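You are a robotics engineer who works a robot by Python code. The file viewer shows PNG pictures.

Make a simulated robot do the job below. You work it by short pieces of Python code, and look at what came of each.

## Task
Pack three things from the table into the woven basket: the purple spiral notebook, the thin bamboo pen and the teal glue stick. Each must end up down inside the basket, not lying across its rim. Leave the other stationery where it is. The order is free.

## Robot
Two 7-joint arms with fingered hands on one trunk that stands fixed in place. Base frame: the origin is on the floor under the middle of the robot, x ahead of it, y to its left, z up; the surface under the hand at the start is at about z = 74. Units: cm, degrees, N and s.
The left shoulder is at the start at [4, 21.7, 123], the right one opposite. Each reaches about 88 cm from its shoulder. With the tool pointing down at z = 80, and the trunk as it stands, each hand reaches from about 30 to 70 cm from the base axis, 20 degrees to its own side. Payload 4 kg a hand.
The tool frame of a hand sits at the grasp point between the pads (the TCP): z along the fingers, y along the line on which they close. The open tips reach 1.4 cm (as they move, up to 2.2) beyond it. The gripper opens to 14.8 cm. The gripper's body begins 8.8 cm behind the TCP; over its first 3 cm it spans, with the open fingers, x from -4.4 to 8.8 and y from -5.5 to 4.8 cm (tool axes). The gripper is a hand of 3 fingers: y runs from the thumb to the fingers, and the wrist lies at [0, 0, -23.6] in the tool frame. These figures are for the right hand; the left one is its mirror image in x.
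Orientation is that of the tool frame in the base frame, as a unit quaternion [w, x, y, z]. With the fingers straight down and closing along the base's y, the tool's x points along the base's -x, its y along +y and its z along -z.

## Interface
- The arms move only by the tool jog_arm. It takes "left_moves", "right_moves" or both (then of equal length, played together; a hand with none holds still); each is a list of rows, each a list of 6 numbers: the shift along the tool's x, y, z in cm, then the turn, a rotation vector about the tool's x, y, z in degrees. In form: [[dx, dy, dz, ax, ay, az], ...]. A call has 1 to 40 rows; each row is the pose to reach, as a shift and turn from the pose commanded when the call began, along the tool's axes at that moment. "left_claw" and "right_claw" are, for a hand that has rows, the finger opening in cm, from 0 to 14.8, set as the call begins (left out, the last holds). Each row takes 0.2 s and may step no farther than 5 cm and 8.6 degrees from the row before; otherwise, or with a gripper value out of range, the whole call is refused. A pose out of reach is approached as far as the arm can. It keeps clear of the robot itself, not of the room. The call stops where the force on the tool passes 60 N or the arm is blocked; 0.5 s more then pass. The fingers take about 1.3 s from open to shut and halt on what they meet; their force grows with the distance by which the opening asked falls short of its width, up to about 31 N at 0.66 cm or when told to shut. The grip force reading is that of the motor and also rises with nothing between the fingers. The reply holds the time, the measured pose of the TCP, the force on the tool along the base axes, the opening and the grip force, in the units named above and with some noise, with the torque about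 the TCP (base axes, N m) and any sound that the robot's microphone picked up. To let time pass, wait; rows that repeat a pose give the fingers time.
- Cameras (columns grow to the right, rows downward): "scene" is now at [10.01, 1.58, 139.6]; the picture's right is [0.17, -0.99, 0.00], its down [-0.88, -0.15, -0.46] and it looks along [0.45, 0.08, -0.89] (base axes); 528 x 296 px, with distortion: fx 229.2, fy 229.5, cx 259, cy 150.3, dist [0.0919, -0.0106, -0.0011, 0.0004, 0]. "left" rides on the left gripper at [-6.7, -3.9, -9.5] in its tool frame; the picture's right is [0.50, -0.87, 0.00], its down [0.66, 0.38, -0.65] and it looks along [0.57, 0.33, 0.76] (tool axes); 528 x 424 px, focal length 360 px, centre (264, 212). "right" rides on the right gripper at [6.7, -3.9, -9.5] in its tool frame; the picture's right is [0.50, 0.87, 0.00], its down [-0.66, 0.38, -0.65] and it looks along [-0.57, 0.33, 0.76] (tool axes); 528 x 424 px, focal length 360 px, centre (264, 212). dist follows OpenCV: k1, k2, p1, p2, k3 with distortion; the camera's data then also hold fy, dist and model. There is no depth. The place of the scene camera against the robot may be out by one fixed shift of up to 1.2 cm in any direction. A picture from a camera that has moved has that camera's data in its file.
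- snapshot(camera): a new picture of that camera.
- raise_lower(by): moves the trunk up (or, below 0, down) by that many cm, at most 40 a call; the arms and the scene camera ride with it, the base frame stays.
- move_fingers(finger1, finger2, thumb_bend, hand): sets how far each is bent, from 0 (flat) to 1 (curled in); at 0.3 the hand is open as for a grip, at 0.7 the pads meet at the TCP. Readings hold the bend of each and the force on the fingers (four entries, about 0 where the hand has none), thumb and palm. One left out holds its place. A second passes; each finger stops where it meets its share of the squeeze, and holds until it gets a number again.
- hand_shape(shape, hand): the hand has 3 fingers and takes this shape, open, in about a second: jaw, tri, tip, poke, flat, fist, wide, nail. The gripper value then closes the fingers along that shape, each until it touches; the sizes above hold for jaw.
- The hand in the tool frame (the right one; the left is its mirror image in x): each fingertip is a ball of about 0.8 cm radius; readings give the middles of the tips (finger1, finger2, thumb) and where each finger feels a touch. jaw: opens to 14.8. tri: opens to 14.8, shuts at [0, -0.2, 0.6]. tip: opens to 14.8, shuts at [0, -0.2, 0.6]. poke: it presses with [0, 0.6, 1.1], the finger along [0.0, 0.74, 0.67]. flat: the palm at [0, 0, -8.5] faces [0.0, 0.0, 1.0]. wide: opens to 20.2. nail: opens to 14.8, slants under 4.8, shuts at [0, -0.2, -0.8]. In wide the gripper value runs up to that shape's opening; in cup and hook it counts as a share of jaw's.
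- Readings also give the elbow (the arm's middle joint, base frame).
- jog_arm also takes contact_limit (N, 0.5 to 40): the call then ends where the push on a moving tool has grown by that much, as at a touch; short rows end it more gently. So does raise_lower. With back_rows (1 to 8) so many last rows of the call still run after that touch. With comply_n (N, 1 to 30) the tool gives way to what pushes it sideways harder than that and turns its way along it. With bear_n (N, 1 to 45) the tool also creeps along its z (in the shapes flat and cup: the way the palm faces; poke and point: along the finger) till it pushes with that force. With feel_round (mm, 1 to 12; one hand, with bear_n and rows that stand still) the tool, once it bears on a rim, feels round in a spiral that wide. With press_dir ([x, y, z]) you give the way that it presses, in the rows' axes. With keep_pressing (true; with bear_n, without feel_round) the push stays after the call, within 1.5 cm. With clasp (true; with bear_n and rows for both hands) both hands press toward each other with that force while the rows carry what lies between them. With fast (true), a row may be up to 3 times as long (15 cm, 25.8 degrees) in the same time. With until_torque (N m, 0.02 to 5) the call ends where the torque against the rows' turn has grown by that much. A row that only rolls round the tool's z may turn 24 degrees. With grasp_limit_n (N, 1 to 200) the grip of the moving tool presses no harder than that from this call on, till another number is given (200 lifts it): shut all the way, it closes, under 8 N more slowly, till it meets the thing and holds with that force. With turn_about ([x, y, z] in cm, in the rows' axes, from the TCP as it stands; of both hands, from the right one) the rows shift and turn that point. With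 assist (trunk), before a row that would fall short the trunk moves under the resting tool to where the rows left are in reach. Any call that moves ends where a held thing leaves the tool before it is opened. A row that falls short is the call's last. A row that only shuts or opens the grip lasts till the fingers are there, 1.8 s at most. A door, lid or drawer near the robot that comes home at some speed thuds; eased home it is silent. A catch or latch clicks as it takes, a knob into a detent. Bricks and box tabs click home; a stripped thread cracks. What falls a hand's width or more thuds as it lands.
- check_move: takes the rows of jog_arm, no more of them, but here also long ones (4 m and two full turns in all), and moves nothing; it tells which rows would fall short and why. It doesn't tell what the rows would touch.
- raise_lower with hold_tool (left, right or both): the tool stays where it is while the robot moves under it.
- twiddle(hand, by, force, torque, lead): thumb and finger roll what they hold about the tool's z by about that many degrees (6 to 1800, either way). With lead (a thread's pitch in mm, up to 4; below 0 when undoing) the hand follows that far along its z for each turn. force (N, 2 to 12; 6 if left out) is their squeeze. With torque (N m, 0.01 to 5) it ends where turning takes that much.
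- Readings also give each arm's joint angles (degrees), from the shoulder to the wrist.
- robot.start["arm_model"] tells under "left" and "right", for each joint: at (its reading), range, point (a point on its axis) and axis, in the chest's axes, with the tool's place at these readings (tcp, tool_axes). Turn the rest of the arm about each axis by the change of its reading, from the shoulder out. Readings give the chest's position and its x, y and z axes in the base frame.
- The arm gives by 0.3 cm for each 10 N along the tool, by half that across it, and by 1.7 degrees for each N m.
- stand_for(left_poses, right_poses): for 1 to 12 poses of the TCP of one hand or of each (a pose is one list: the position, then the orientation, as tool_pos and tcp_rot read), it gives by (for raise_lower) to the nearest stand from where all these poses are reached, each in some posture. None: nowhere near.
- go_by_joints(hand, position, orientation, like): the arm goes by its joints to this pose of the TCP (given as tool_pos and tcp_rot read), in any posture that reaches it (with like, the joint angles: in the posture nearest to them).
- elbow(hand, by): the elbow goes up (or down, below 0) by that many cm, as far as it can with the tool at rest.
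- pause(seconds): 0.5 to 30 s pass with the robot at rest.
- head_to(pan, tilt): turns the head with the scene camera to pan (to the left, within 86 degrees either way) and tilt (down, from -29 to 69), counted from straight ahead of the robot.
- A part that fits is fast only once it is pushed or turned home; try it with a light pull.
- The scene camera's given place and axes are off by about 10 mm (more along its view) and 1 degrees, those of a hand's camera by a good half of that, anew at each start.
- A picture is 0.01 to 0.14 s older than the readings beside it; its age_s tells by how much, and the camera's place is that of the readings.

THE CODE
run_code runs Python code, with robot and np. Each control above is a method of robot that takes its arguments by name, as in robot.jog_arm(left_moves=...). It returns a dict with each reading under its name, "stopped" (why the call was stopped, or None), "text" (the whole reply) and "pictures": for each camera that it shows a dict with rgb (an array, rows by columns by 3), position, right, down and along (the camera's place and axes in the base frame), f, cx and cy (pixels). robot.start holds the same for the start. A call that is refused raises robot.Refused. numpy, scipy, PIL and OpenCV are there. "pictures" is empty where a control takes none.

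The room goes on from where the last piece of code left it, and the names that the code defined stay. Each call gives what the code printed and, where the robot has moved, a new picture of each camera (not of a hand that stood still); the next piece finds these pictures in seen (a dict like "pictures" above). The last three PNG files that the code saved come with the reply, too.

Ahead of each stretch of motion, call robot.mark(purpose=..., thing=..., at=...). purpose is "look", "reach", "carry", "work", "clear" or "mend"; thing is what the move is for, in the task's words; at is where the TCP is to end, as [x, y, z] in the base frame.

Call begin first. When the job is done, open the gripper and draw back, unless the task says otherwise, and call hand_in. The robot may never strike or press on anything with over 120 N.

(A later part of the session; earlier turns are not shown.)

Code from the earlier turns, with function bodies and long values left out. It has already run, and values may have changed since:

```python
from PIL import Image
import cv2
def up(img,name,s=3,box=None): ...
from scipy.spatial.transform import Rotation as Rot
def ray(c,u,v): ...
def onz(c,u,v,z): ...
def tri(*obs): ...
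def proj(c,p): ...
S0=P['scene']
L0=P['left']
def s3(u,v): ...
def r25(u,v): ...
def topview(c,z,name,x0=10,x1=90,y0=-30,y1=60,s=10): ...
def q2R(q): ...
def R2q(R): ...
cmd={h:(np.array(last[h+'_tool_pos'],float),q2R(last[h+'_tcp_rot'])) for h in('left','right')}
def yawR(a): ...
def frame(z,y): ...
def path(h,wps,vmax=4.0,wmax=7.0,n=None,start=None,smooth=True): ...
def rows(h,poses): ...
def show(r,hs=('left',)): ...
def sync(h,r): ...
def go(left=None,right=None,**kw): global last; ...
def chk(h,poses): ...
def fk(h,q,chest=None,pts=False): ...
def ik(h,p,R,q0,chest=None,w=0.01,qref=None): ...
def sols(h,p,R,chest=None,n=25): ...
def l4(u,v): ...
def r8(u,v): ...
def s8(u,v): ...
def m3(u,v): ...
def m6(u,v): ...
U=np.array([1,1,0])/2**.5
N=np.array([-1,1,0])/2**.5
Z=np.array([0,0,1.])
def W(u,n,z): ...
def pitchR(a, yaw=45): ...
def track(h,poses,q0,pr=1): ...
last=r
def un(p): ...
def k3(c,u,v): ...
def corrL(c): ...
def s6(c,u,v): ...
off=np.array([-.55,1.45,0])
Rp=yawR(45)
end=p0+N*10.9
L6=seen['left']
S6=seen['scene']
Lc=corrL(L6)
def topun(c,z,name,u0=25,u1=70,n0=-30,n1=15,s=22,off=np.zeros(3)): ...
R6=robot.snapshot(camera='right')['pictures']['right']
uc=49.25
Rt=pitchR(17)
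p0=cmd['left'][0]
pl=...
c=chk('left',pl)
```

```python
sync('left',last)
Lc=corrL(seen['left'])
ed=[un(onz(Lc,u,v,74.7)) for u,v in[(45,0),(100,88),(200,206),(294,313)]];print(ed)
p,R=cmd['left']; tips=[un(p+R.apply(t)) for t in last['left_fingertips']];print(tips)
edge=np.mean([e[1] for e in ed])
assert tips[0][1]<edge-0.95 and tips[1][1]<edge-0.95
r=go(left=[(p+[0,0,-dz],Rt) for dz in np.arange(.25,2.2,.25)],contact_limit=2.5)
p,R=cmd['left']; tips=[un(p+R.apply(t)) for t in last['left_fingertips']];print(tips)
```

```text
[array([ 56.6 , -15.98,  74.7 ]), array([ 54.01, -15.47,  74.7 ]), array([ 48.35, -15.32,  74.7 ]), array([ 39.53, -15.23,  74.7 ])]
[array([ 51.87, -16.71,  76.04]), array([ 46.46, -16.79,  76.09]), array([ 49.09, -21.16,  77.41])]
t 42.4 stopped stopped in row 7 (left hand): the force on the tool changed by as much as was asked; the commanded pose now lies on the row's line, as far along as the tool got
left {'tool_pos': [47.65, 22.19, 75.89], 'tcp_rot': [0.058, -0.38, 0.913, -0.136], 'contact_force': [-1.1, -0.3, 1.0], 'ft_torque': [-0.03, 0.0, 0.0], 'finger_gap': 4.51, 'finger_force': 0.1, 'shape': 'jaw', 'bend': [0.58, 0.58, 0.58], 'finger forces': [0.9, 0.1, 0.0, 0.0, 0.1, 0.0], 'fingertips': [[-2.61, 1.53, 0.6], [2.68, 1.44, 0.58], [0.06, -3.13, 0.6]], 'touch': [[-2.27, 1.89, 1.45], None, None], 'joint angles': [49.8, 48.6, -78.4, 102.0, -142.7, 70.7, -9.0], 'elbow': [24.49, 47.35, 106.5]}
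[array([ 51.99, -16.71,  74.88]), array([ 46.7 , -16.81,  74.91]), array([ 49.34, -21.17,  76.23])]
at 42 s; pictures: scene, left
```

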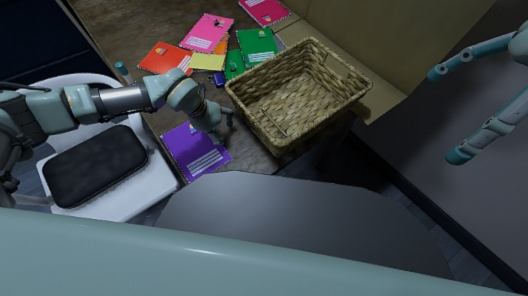

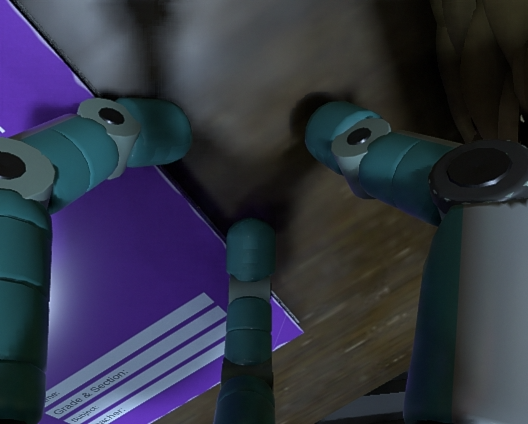

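```python
p0=cmd['left'][0]; end=p0+N*5.95
robot.mark(purpose='work',thing='purple spiral notebook',at=[float(x) for x in end])
r=go(left=path('left',[(end,Rt)],vmax=0.9))
L7=robot.snapshot(camera='left')['pictures']['left'];S7=robot.snapshot(camera='scene')['pictures']['scene']
topun(corrL(L7),74.7,'a.png');topun(S7,74.7,'b.png',off=off)
```

```text
t 44.8 stopped None
left {'tool_pos': [43.41, 26.25, 76.0], 'tcp_rot': [0.057, -0.375, 0.915, -0.139], 'contact_force': [-0.1, -1.7, 2.9], 'ft_torque': [0.03, 0.02, 0.02], 'finger_gap': 4.52, 'finger_force': 0.0, 'shape': 'jaw', 'bend': [0.58, 0.58, 0.58], 'finger forces': [2.0, 1.9, 0.0, 0.1, 0.0, 0.1], 'fingertips': [[-2.61, 1.53, 0.6], [2.63, 1.35, 0.61], [0.06, -3.13, 0.6]], 'touch': [[-2.78, 2.27, 0.68], [2.45, 1.87, 1.25], None], 'joint angles': [45.6, 57.1, -77.6, 108.5, -142.2, 66.5, -9.0], 'elbow': [20.47, 50.63, 108.01]}
at 45 s; pictures: scene, left, a.png, b.png
```

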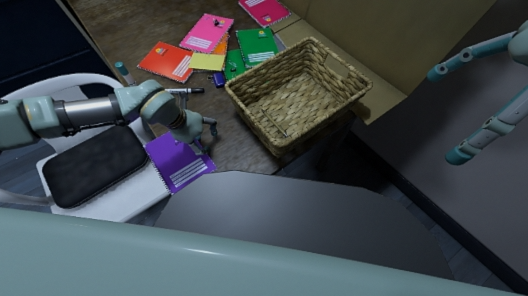

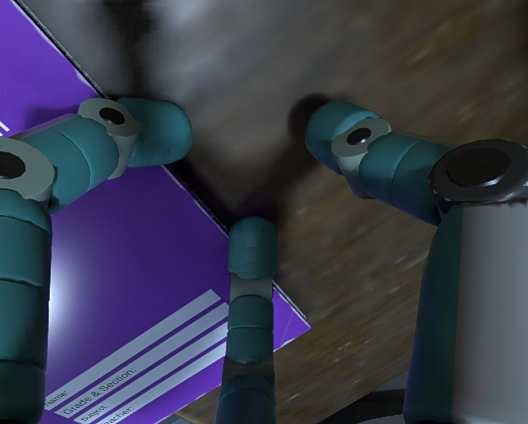

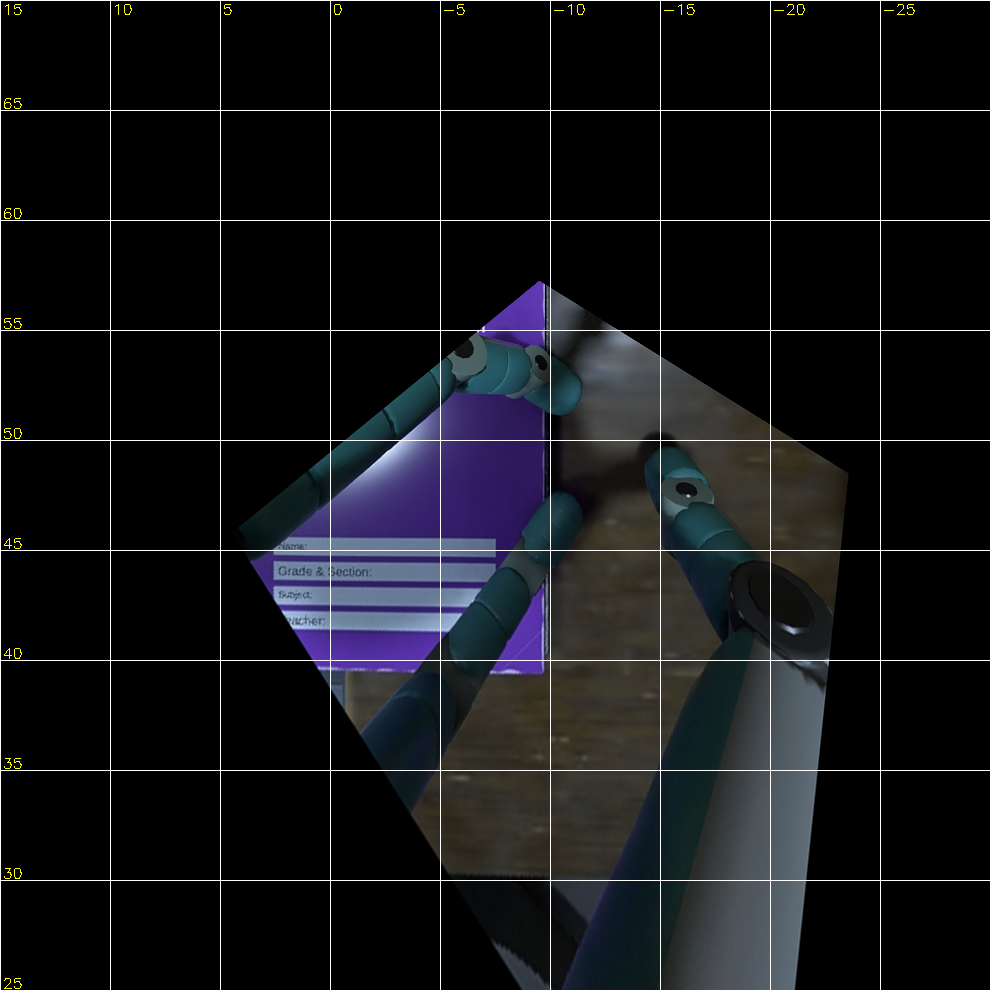

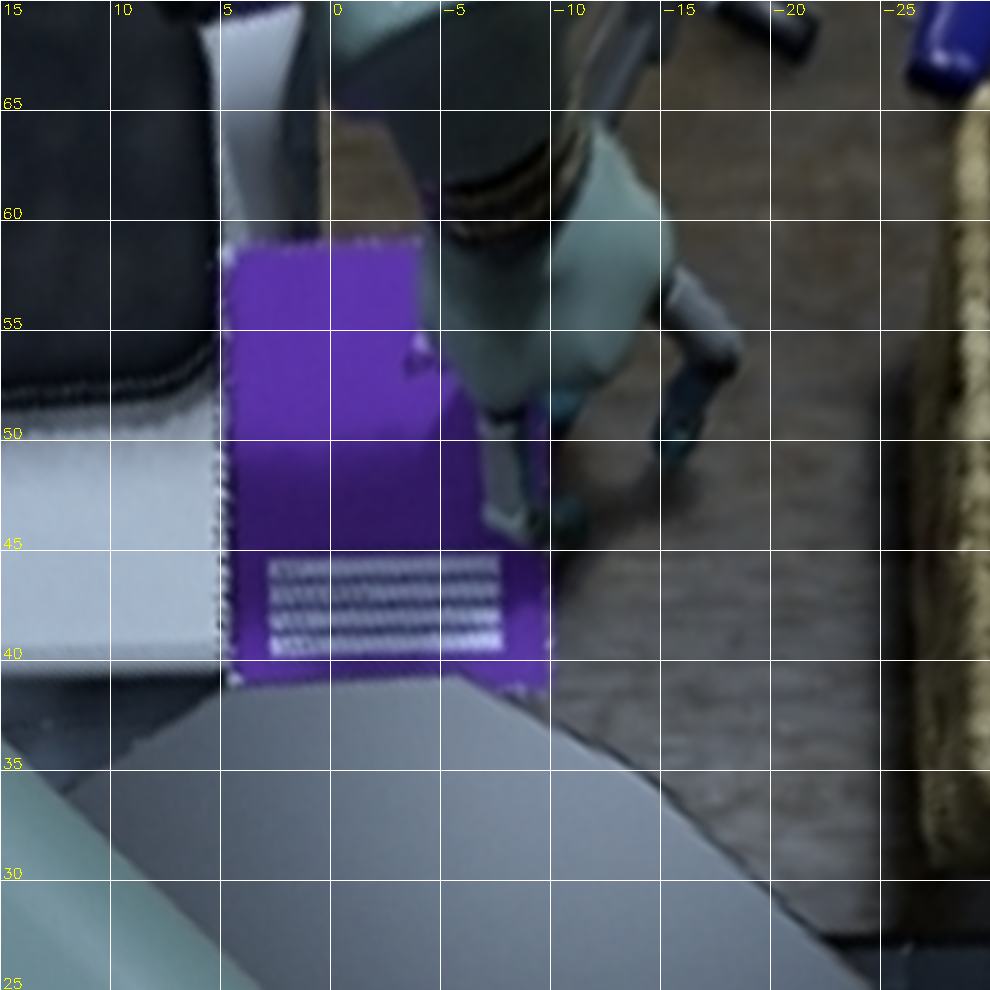

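```python
p0=cmd['left'][0]
def arc(mid,pitch=90,n_end=9.3):
    s=[(p0-0.4*N+[0,0,.5],Rt)]
    return s+path('left',[(W(uc,-11.8,79),pitchR(21))]+mid+[(W(uc,n_end,74.3),pitchR(pitch))],start=s[0],vmax=3.5,wmax=6.5)
cands={'a':[(W(uc,-3,81),pitchR(42)),(W(uc,7.5,79.5),pitchR(72))],
'b':[(W(uc,0,80),pitchR(35)),(W(uc,9,78.5),pitchR(60))],
'c':[(W(uc,-8,82),pitchR(55)),(W(uc,5,81.5),pitchR(85)),(W(uc,9,78),pitchR(90))]}
for k,m in cands.items():
    pl=arc(m);print(k,len(pl));chk('left',pl+path('left',[(W(uc,2.6,74.2),pitchR(90))],start=pl[-1]))
q=track('left',arc(cands['a']),last['left_joint angles'],1)
```

```text
a 15
every row is in reach
left fingertips at the last pose, as now bent (base frame): [[35.2, 38.1, 72.7], [31.5, 34.4, 72.8], [33.3, 36.3, 77.3]]
b 16
every row is in reach
left fingertips at the last pose, as now bent (base frame): [[35.2, 38.1, 72.7], [31.5, 34.4, 72.8], [33.3, 36.3, 77.3]]
c 17
every row is in reach
left fingertips at the last pose, as now bent (base frame): [[35.2, 38.1, 72.7], [31.5, 34.4, 72.8], [33.3, 36.3, 77.3]]
0 [43.7 26.1 76.4] [  46.   57.  -78.  108. -141.   67.  -10.] 0.0 0.0 [ 21.  50. 108.] [39. 31. 99.]
1 [43.5 26.2 77.7] [  46.   59.  -77.  110. -141.   66.   -9.] 0.0 0.0 [ 20.  51. 109.] [ 38.  32. 100.]
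2 [42.9 26.7 79.3] [  44.   63.  -75.  114. -139.   61.   -8.] 0.0 0.0 [ 18.  52. 110.] [ 36.  33. 101.]
3 [41.3 28.2 80.2] [  39.   69.  -73.  117. -137.   49.   -6.] 0.0 0.0 [ 15.  54. 111.] [ 33.  36. 101.]
4 [39.2 30.3 80.8] [  34.   76.  -73.  118. -133.   34.   -4.] 0.0 0.0 [ 11.  56. 114.] [ 30.  40. 100.]
5 [37.3 32.4 81. ] [  29.   81.  -75.  117. -126.   17.   -4.] 0.0 0.0 [  9.  57. 116.] [26. 43. 99.]
6 [35.5 34.1 81. ] [  39.   84.  -93.  114. -128.   -2.    4.] 0.1 0.3 [  8.  57. 118.] [23. 46. 97.]
7 [33.8 35.9 80.8] [  36.   85.  -96.  109. -130.  -19.   12.] 0.0 0.0 [  7.  58. 118.] [20. 49. 95.]
8 [32.1 37.6 80.5] [  32.   85.  -98.  103. -126.  -35.   15.] 0.0 0.0 [  7.  57. 118.] [18. 52. 93.]
9 [30.6 39.  80.1] [  27.   83. -100.   96. -121.  -51.   18.] 0.0 0.0 [  7.  57. 116.] [15. 54. 90.]
10 [29.6 40.  79.6] [  23.   80. -100.   88. -116.  -66.   22.] 0.0 0.0 [  7.  57. 114.] [14. 56. 87.]
11 [29.  40.7 78.6] [  19.   75.  -98.   79. -111.  -79.   27.] 0.0 0.0 [  8.  56. 111.] [13. 57. 84.]
12 [28.5 41.2 76.8] [  13.   68.  -95.   67. -106.  -94.   35.] 0.0 0.0 [  8.  54. 107.] [12. 58. 80.]
13 [28.3 41.4 75.1] [  10.   61.  -92.   54. -102. -105.   44.] 0.0 0.0 [  8.  52. 103.] [12. 58. 76.]
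14 [28.2 41.4 74.3] [   8.   57.  -89.   47. -100. -111.   49.] 0.0 0.0 [  7.  50. 101.] [12. 58. 74.]
at 45 s; pictures: scene
```

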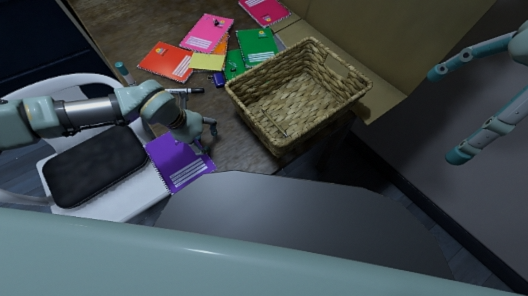

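```python
print('seat corner',tri((L0,177,133),s3(368,665)))
pts=[(65,110),(58,140),(40,165),(15,175),(0,177)]
for u,v in pts:
    print((u,v),[(z,onz(L0,u,v,z)[:2].round(0).tolist(),(proj(S0,onz(L0,u,v,z))*3).round(0).tolist()) for z in (48,56,62,68)])
up(S0['rgb'],'a.png',6,(0,60,200,230));up(L0['rgb'],'b.png',4,(0,0,240,220))
```

```text
seat corner (array([16.28, 57.49, 59.04]), [7.79, 7.79])
(65, 110) [(48, [26.0, 88.0], [139.0, 566.0]), (56, [27.0, 83.0], [137.0, 545.0]), (62, [27.0, 78.0], [136.0, 528.0]), (68, [28.0, 74.0], [134.0, 508.0])]
(58, 140) [(48, [22.0, 95.0], [62.0, 588.0]), (56, [23.0, 89.0], [64.0, 567.0]), (62, [24.0, 84.0], [65.0, 548.0]), (68, [25.0, 79.0], [66.0, 526.0])]
(40, 165) [(48, [19.0, 104.0], [-25.0, 596.0]), (56, [21.0, 97.0], [-20.0, 574.0]), (62, [22.0, 91.0], [-15.0, 554.0]), (68, [23.0, 85.0], [-11.0, 532.0])]
(15, 175) [(48, [20.0, 112.0], [-80.0, 579.0]), (56, [22.0, 103.0], [-73.0, 557.0]), (62, [23.0, 97.0], [-66.0, 539.0]), (68, [24.0, 91.0], [-60.0, 517.0])]
(0, 177) [(48, [22.0, 116.0], [-100.0, 564.0]), (56, [23.0, 107.0], [-92.0, 543.0]), (62, [24.0, 100.0], [-86.0, 525.0]), (68, [25.0, 93.0], [-78.0, 504.0])]
at 45 s; pictures: a.png, b.png
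```

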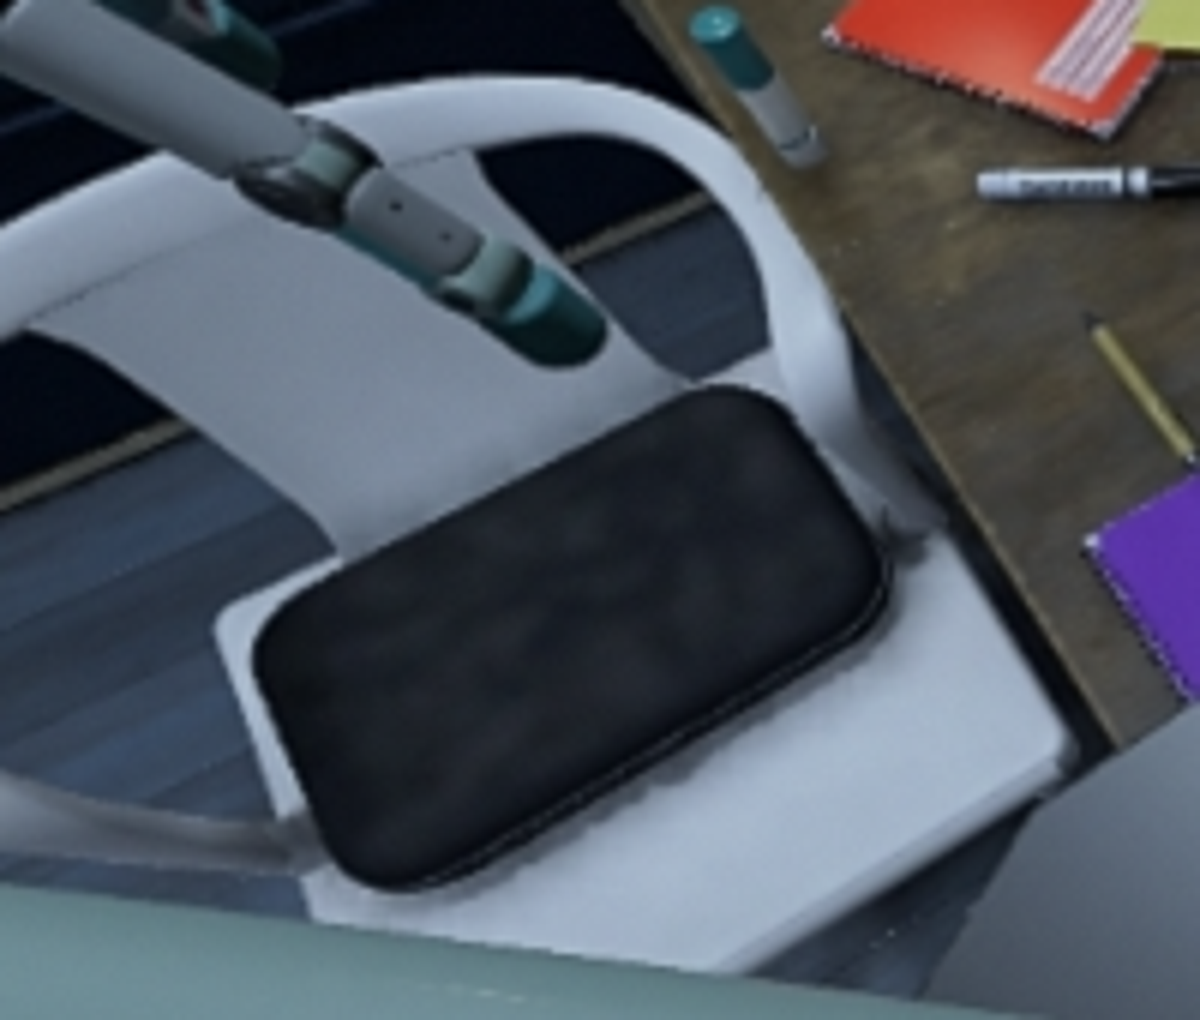

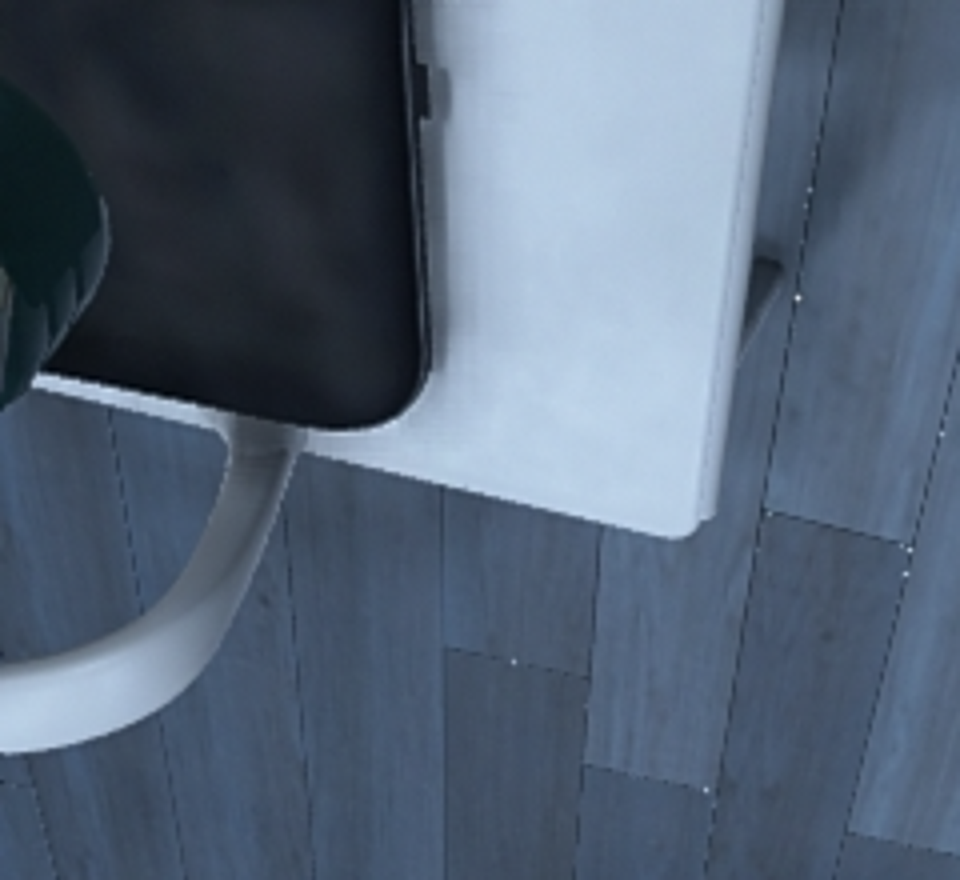

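```python
pl=arc(cands['a'])
robot.mark(purpose='reach',thing='purple spiral notebook',at=[float(x) for x in pl[-1][0]])
s=[(p0-0.4*N+[0,0,.5],Rt)]
pl=s+path('left',[(W(uc,-11.8,79),pitchR(21))]+cands['a']+[(W(uc,9.3,73.9),pitchR(90))],start=s[0],vmax=3.2,wmax=5.5)
c=chk('left',pl)
if 'every row' in c['text']:
    r=go(left=pl,left_claw=6)
```

```text
every row is in reach
left fingertips at the last pose, as now bent (base frame): [[30.5, 42.8, 72.4], [26.8, 39.2, 72.5], [28.6, 41.0, 77.0]]
t 48.9 stopped None
left {'tool_pos': [28.22, 41.41, 73.92], 'tcp_rot': [-0.269, 0.271, -0.652, 0.655], 'contact_force': [-1.0, 0.6, 0.6], 'ft_torque': [0.01, 0.01, 0.01], 'finger_gap': 5.87, 'finger_force': 0.0, 'shape': 'jaw', 'bend': [0.54, 0.53, 0.54], 'finger forces': [0.0, 0.1, 0.0, 0.0, 0.1, 0.1], 'fingertips': [[-3.33, 1.98, 0.64], [3.26, 1.85, 0.56], [0.02, -3.78, 0.66]], 'joint angles': [14.7, 56.2, -104.4, 47.0, -88.4, -116.0, 48.6], 'elbow': [8.98, 50.52, 100.54]}
at 49 s; pictures: scene, left
```

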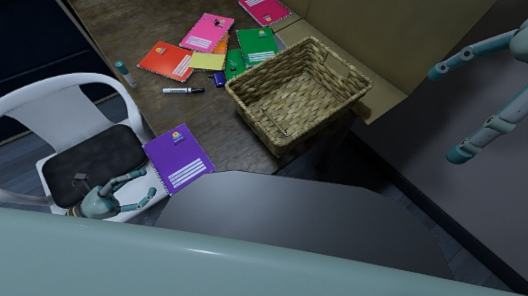

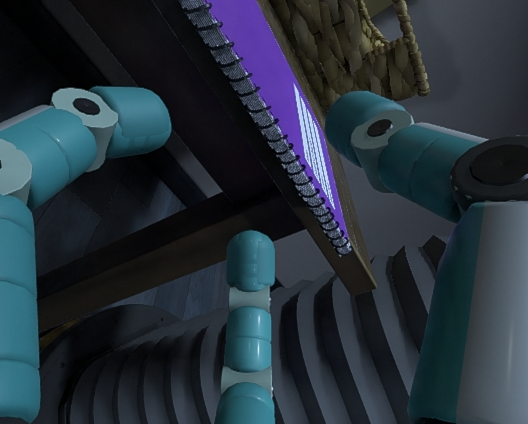

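```python
L8=seen['left'];S8=seen['scene'];Lc=corrL(L8)
im=np.array(Image.fromarray(L8['rgb']).resize((528*3,424*3),Image.BICUBIC))
def line(c,a,b,col,s=3):
    cv2.line(im,tuple(int(x) for x in proj(c,a)*s+1),tuple(int(x) for x in proj(c,b)*s+1),col,1)
line(Lc,W(39,4.85,74.7),W(55,4.85,74.7),(255,255,0));line(Lc,W(39,4.85,74),W(55,4.85,74),(255,0,0));line(Lc,W(28.3,0.1,74),W(39,.1,74),(0,255,0));line(Lc,W(39,-9.75,74.7),W(55,-9.75,74.7),(0,255,255))
Image.fromarray(im).save('a.png');topun(S8,74.7,'b.png',off=off)
```

```text
at 49 s; pictures: a.png, b.png
```

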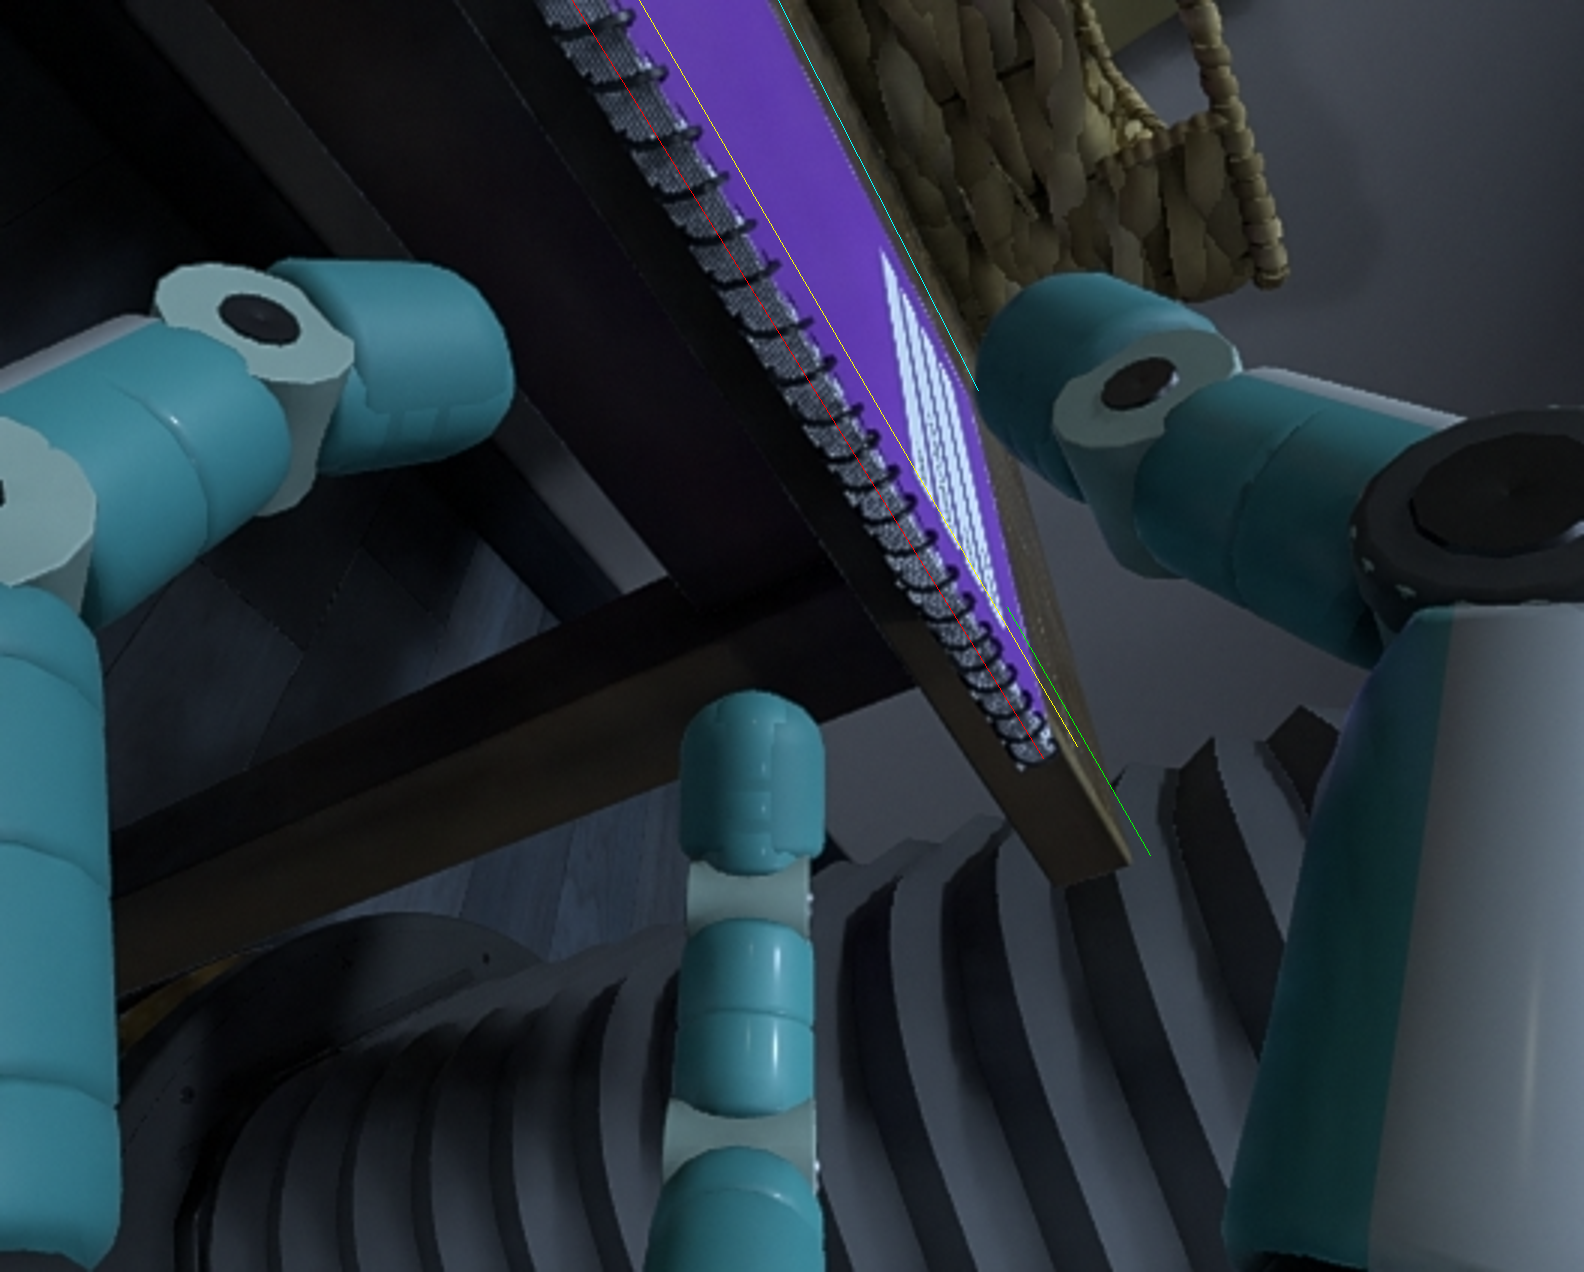

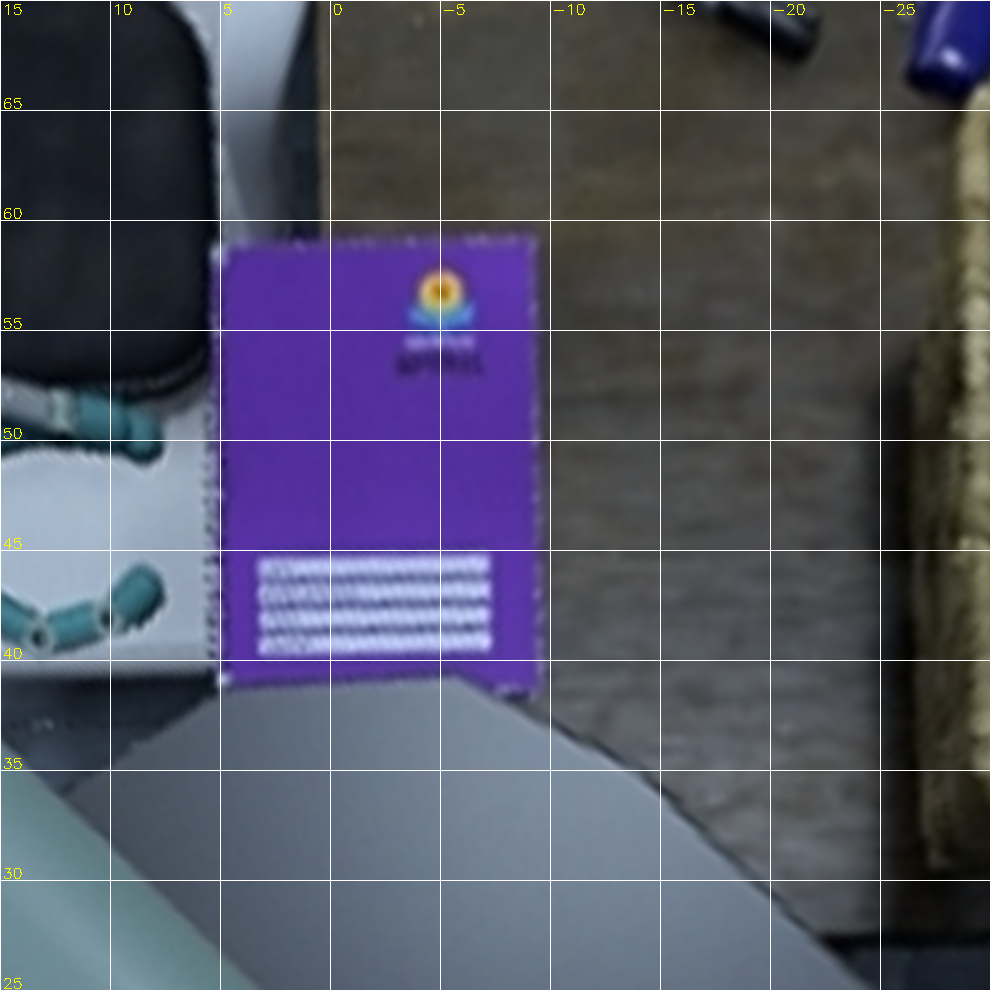

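```python
Rh=pitchR(90);g=W(49.2,2.25,73.9)
robot.mark(purpose='reach',thing='purple spiral notebook',at=[float(x) for x in g])
r=go(left=path('left',[(g,Rh)],vmax=1.2),contact_limit=4)
if not r['stopped']:
    r=go(left=[cmd['left']],left_claw=0,grasp_limit_n=28)
    print(r['text'][-200:])
```

```text
t 52.3 stopped None
left {'tool_pos': [33.15, 36.57, 74.0], 'tcp_rot': [-0.27, 0.27, -0.652, 0.655], 'contact_force': [0.1, -0.1, 0.0], 'ft_torque': [-0.02, -0.01, -0.03], 'finger_gap': 5.87, 'finger_force': 0.0, 'shape': 'jaw', 'bend': [0.54, 0.53, 0.54], 'finger forces': [0.0, 0.1, 0.0, 0.1, 0.0, 0.1], 'fingertips': [[-3.33, 1.98, 0.64], [3.26, 1.85, 0.56], [0.02, -3.78, 0.66]], 'joint angles': [22.9, 55.9, -108.3, 57.4, -93.4, -102.2, 37.1], 'elbow': [12.06, 50.4, 101.6]}
t 54.5 stopped None
left {'tool_pos': [33.15, 36.58, 73.97], 'tcp_rot': [-0.27, 0.27, -0.652, 0.655], 'contact_force': [0.4, -0.5, -0.3], 'mean force': [0.09, 0.11, 0.07], 'ft_torque': [-0.02, 0.0, -0.03], 'finger_gap': 0.9, 'finger_force': 14.4, 'shape': 'jaw', 'bend': [0.68, 0.69, 0.66], 'finger forces': [0.1, 1.5, 0.0, 0.1, 0.9, 0.0], 'fingertips': [[-1.04, 0.58, 0.59], [0.69, 0.54, 0.75], [-0.09, -1.59, 0.67]], 'touch': [None, [0.62, -0.1, 0.71], [-0.01, -0.87, 0.59]], 'joint angles': [22.9, 55.9, -108.3, 57.4, -93.3, -102.2, 37.2], 'elbow': [12.06, 50.4, 101.6]}
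10.0, -130.0]
trunk travel left (down, up): [-40.1, 10.5]
chest position: [0.41, 0.05, 122.69]
chest axes: [[1.0, 0.0, -0.0029], [0.0, 1.0, -0.0007], [0.0029, 0.0007, 1.0]]
head pan, tilt: [9.8, 62.4]
at 54 s; pictures: scene, left
```

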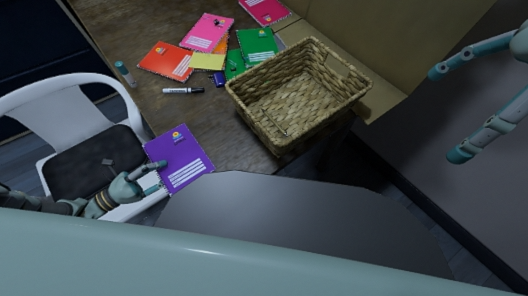

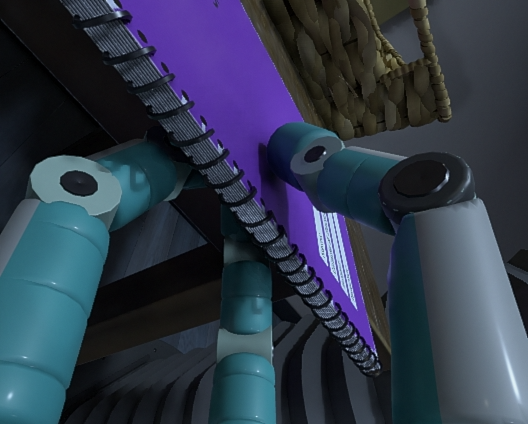

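```python
r=robot.pause(seconds=0.5);last=r;show(r)
```

```text
t 55.0 stopped None
left {'tool_pos': [33.17, 36.57, 73.99], 'tcp_rot': [-0.27, 0.27, -0.652, 0.655], 'contact_force': [0.3, -0.2, -0.4], 'mean force': [0.22, 0.37, -0.54], 'ft_torque': [0.02, 0.01, -0.01], 'finger_gap': 0.9, 'finger_force': 28.0, 'shape': 'jaw', 'bend': [0.71, 0.71, 0.66], 'finger forces': [0.1, 0.0, 0.1, 0.1, 26.3, 0.1], 'fingertips': [[-0.59, 0.35, 0.41], [0.42, 0.36, 0.49], [0.02, -1.34, 0.56]], 'touch': [None, None, [0.07, -0.87, 0.58]], 'joint angles': [22.9, 55.9, -108.3, 57.4, -93.3, -102.2, 37.2], 'elbow': [12.06, 50.4, 101.6]}
at 55 s; pictures: scene
```

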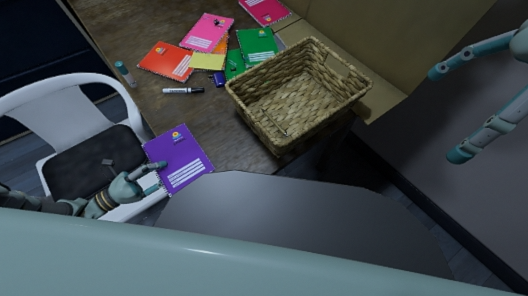

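```python
def oriR(pitch,yaw): return Rot.from_euler('z',yaw-45,degrees=True)*pitchR(pitch)
print(oriR(40,135).as_matrix().round(2))
p0=cmd['left'][0]
def nbcorn(p,R): return [p+R.apply([x,-.5,z]) for x in(-10.3,10.3) for z in(-3.2,11.6)]
lift=[(p0+[0,0,dz],Rh) for dz in (.5,1.5,3)]
cs={'A':[(W(49,-1,88),oriR(80,55)),(W(47,-15,99),oriR(60,85)),(W(43,-34,102),oriR(42,120)),(W(41.5,-45,100.5),oriR(35,135))],
'B':[(W(50,0,88),oriR(85,70)),(W(50,-14,99),oriR(70,110)),(W(45,-33,101),oriR(48,130)),(W(41.5,-45,100.5),oriR(35,135))],
'C':[(W(49,0,88),oriR(60,45)),(W(47,-14,102),oriR(25,55)),(W(43,-33,103),oriR(22,105)),(W(41.5,-45,100.5),oriR(35,135))]}
fin=[(W(42.3,-45,92),oriR(37,135)),(W(42.4,-45,83.8),oriR(40,135))]
for k,m in cs.items():
    pl=lift+path('left',m,start=lift[-1],vmax=3.6,wmax=6.5);print(k,len(pl));chk('left',pl+fin)
    track('left',pl+fin,last['left_joint angles'],3)
L9=robot.snapshot(camera='left')['pictures']['left'];up(L9['rgb'],'a.png',2)
```

```text
[[ 0.71 -0.54  0.45]
 [-0.71 -0.54  0.45]
 [ 0.   -0.64 -0.77]]
A 23
left hand would fall short: row 11, 12, 13, 14, 15, 16, 17, 18, 19, 20, 21, 22, 23, 24 (row 11: joint 4 at its end (1 is at the shoulder); short by 1.4 cm and 3.0 degrees; another posture of the arm reaches the last pose; with assist the robot looks for a place from which the rows are in reach)
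left fingertips at the last pose, as now bent (base frame): [[61.2, -1.5, 83.4], [61.9, -2.1, 83.3], [62.6, -0.9, 84.4]]
0 [33.2 36.4 74.4] [  24.   57. -109.   59.  -94. -101.   37.] 0.0 0.0 [ 12.  50. 102.] [17. 53. 74.]
3 [33.3 36.3 78.3] [  29.   64. -111.   73.  -96.  -93.   28.] 0.0 0.0 [ 12.  53. 106.] [16. 53. 79.]
6 [35.2 34.1 87.6] [  40.   82. -111.  109.  -96.  -61.    2.] 0.0 0.0 [  8.  57. 116.] [16. 48. 91.]
9 [39.1 29.1 94.8] [  51.   85. -106.  140.  -36.  -52.  -53.] 0.0 0.1 [  8.  58. 118.] [ 18.  37. 103.]
10 [40.8 26.8 96.7] [  56.   80. -104.  143.  -15.  -60.  -62.] 1.4 1.7 [ 11.  57. 117.] [ 21.  34. 105.]
11 [42.5 24.5 98.2] [  61.   72. -101.  143.    4.  -72.  -65.] 3.3 2.9 [ 16.  55. 115.] [ 24.  30. 106.]
12 [44.2 22.2 99.2] [ 65.  60. -96. 143.  28. -93. -61.] 4.1 1.4 [ 23.  52. 114.] [ 27.  25. 109.]
13 [45.8 19.7 99.9] [  68.   48.  -91.  143.   51. -118.  -47.] 3.0 1.1 [ 29.  47. 113.] [ 29.  19. 112.]
14 [ 47.4  17.2 100.6] [  72.   40.  -91.  143.   72. -138.  -27.] 0.6 0.4 [ 33.  42. 114.] [ 29.  15. 114.]
15 [ 49.1  14.5 101.2] [  80.   32.  -94.  137.   87. -144.  -12.] 0.0 0.0 [ 36.  38. 117.] [ 31.  11. 116.]
18 [ 54.6   6.2 102. ] [  88.   12.  -94.  107.  107. -142.   -5.] 0.0 0.0 [ 40.  26. 121.] [ 41.  -2. 120.]
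21 [ 60.4  -1.5 100.8] [  84.   -5.  -87.   69.  102. -136.  -17.] 0.0 0.0 [ 40.  15. 119.] [ 50. -11. 120.]
24 [61.8 -1.8 83.8] [  69.  -14.  -98.   45.   74. -108.  -32.] 0.0 0.0 [ 36.  10. 110.] [ 51. -13. 102.]
B 25
left hand would fall short: row 12, 13, 14, 15, 16, 17, 18, 19, 20, 21, 22, 23, 24 (row 12: joint 4 at its end (1 is at the shoulder); short by 0.4 cm and 1.0 degrees; another posture of the arm reaches the last pose; with assist the robot looks for a place from which the rows are in reach)
left fingertips at the last pose, as now bent (base frame): [[61.2, -1.5, 83.4], [61.9, -2.1, 83.3], [62.6, -0.9, 84.4]]
0 [33.2 36.4 74.4] [  24.   57. -109.   59.  -94. -101.   37.] 0.0 0.0 [ 12.  50. 102.] [17. 53. 74.]
3 [33.3 36.4 78. ] [  28.   64. -111.   73.  -95.  -94.   28.] 0.0 0.0 [ 12.  53. 106.] [16. 52. 78.]
6 [34.7 35.7 85.8] [  31.   77. -110.  106.  -81.  -79.   -0.] 0.0 0.0 [  9.  56. 113.] [14. 46. 87.]
9 [37.5 33.7 92.2] [  35.   80. -106.  132.  -47.  -80.  -30.] 0.0 0.0 [  9.  57. 115.] [15. 37. 96.]
11 [40.6 30.7 95.8] [ 39.  71. -98. 143. -15. -98. -43.] 0.6 0.7 [ 13.  55. 111.] [ 18.  30. 101.]
12 [42.3 28.9 97.3] [  39.   63.  -90.  143.   -0. -111.  -45.] 1.9 1.9 [ 16.  53. 108.] [ 21.  26. 102.]
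13 [44.  27.  98.4] [  36.   52.  -78.  143.   18. -128.  -46.] 2.0 1.7 [ 19.  48. 103.] [ 24.  21. 104.]
14 [45.6 25.  99.1] [  32.   40.  -63.  143.   32. -145.  -49.] 0.9 0.8 [21. 43. 98.] [ 26.  17. 107.]
15 [47.3 22.6 99.7] [  29.   28.  -51.  141.   41. -156.  -53.] 0.0 0.0 [22. 37. 95.] [ 28.  14. 109.]
18 [ 52.6  13.2 100.8] [  32.   -6.  -35.  119.   32. -163.  -66.] 0.0 0.0 [25. 16. 93.] [ 37.   3. 115.]
21 [ 57.7   3.9 100.9] [  44.  -22.  -27.   88.   28. -160.  -59.] 0.0 0.0 [ 29.   7. 100.] [ 46.  -7. 118.]
24 [ 61.2  -2.5 100.5] [  60.  -22.  -35.   62.   52. -158.  -37.] 0.0 0.0 [ 34.   6. 108.] [ 52. -12. 120.]
26 [61.8 -1.8 83.8] [  55.  -17.  -60.   45.   38. -117.  -45.] 0.0 0.0 [ 33.   8. 104.] [ 51. -13. 102.]
C 28
every row is in reach
left fingertips at the last pose, as now bent (base frame): [[61.2, -1.5, 83.4], [61.9, -2.1, 83.3], [62.6, -0.9, 84.4]]
0 [33.2 36.4 74.4] [  24.   57. -109.   59.  -94. -101.   37.] 0.0 0.0 [ 12.  50. 102.] [17. 53. 74.]
3 [33.2 36.4 77.7] [  29.   64. -112.   72.  -98.  -93.   29.] 0.0 0.0 [ 12.  53. 106.] [17. 53. 79.]
6 [33.9 35.5 84.2] [  47.   84. -114.  104. -117.  -48.   14.] 0.0 0.0 [  8.  57. 117.] [18. 51. 92.]
9 [36.  32.9 92.1] [  38.   95.  -80.  129. -116.    5.   -2.] 0.1 0.5 [  4.  58. 124.] [ 22.  45. 107.]
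12 [ 41.1  26.1 100.6] [  63.   77.  -65.  138. -129.   75.    4.] 0.0 0.0 [ 15.  56. 119.] [ 31.  34. 120.]
15 [ 45.6  19.6 102.4] [  78.   54.  -72.  132. -141.  103.   19.] 0.0 0.0 [ 27.  49. 119.] [ 37.  24. 124.]
18 [ 49.6  13.3 102.8] [  83.   37.  -77.  122. -153.  117.   38.] 0.0 0.0 [ 35.  41. 120.] [ 40.  14. 125.]
21 [ 53.7   7.1 103. ] [  86.   21.  -81.  105. -158.  126.   50.] 0.0 0.0 [ 39.  32. 121.] [ 45.   5. 125.]
24 [ 58.    1.4 102. ] [  89.    5.  -90.   85. -163.  127.   65.] 0.0 0.0 [ 41.  22. 122.] [ 48.  -5. 122.]
27 [ 61.2  -2.5 100.5] [  90.   -8.  -96.   62. -163.  125.   71.] 0.0 0.0 [ 40.  13. 122.] [ 52. -12. 120.]
29 [61.8 -1.8 83.8] [  73.  -15. -107.   45. -163.  103.   85.] 0.0 0.0 [ 37.   9. 112.] [ 51. -13. 102.]
at 55 s; pictures: scene, a.png
```

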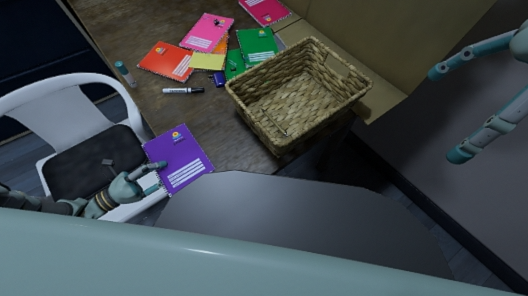

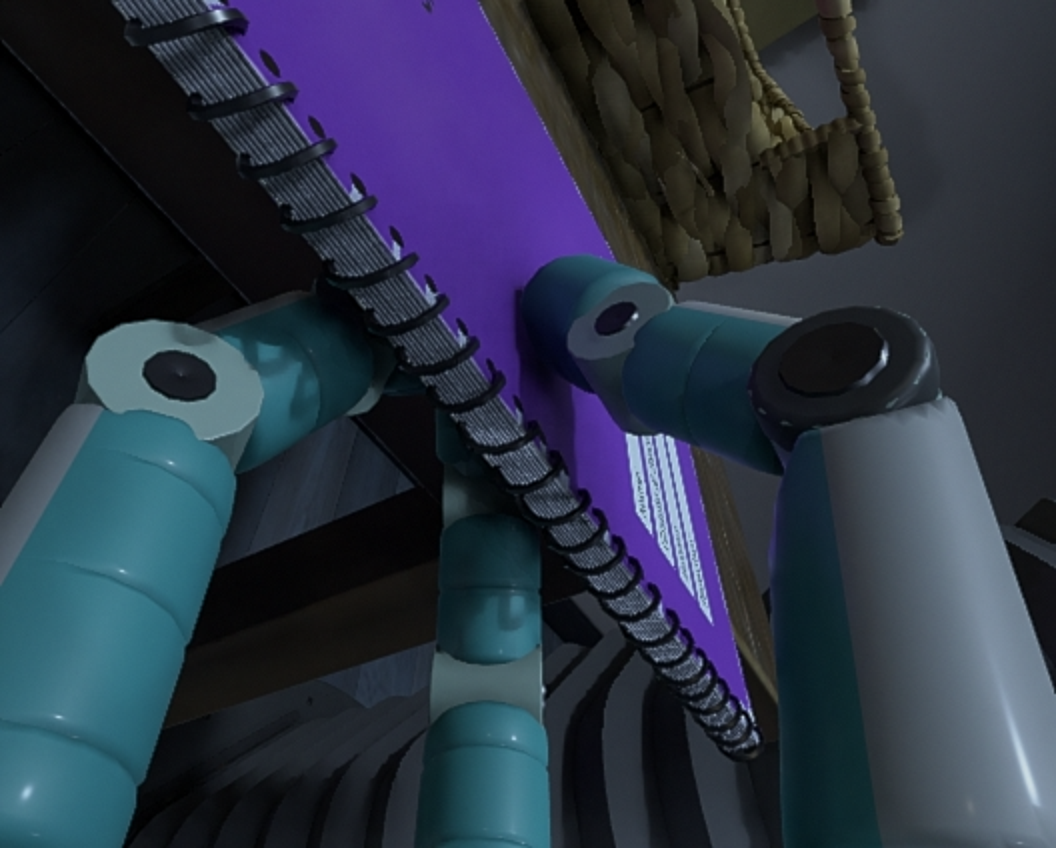

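```python
robot.mark(purpose='carry',thing='purple spiral notebook',at=[float(x) for x in W(49.2,0.5,79)])
r=go(left=[(W(49.2,2.25,74.4),Rh),(W(49.2,2.25,75.3),Rh),(W(49.2,2.0,76.6),pitchR(89)),(W(49.2,1.2,78),pitchR(86)),(W(49.2,0.5,79),pitchR(84))])
up(seen['left']['rgb'] if False else robot.snapshot(camera='left')['pictures']['left']['rgb'],'a.png',2)
```

```text
t 56.6 stopped None
left {'tool_pos': [34.41, 35.19, 78.92], 'tcp_rot': [0.253, -0.284, 0.686, -0.62], 'contact_force': [-0.3, 0.2, -2.2], 'ft_torque': [0.06, 0.06, 0.04], 'finger_gap': 0.9, 'finger_force': 27.7, 'shape': 'jaw', 'bend': [0.71, 0.71, 0.66], 'finger forces': [0.1, 0.1, 0.1, 0.1, 25.6, 0.0], 'fingertips': [[-0.59, 0.35, 0.41], [0.42, 0.36, 0.49], [0.02, -1.34, 0.56]], 'touch': [None, None, [0.07, -0.95, 0.51]], 'joint angles': [34.7, 68.0, -114.2, 81.6, -101.7, -81.4, 22.3], 'elbow': [12.16, 54.28, 109.04]}
at 57 s; pictures: scene, left, a.png
```

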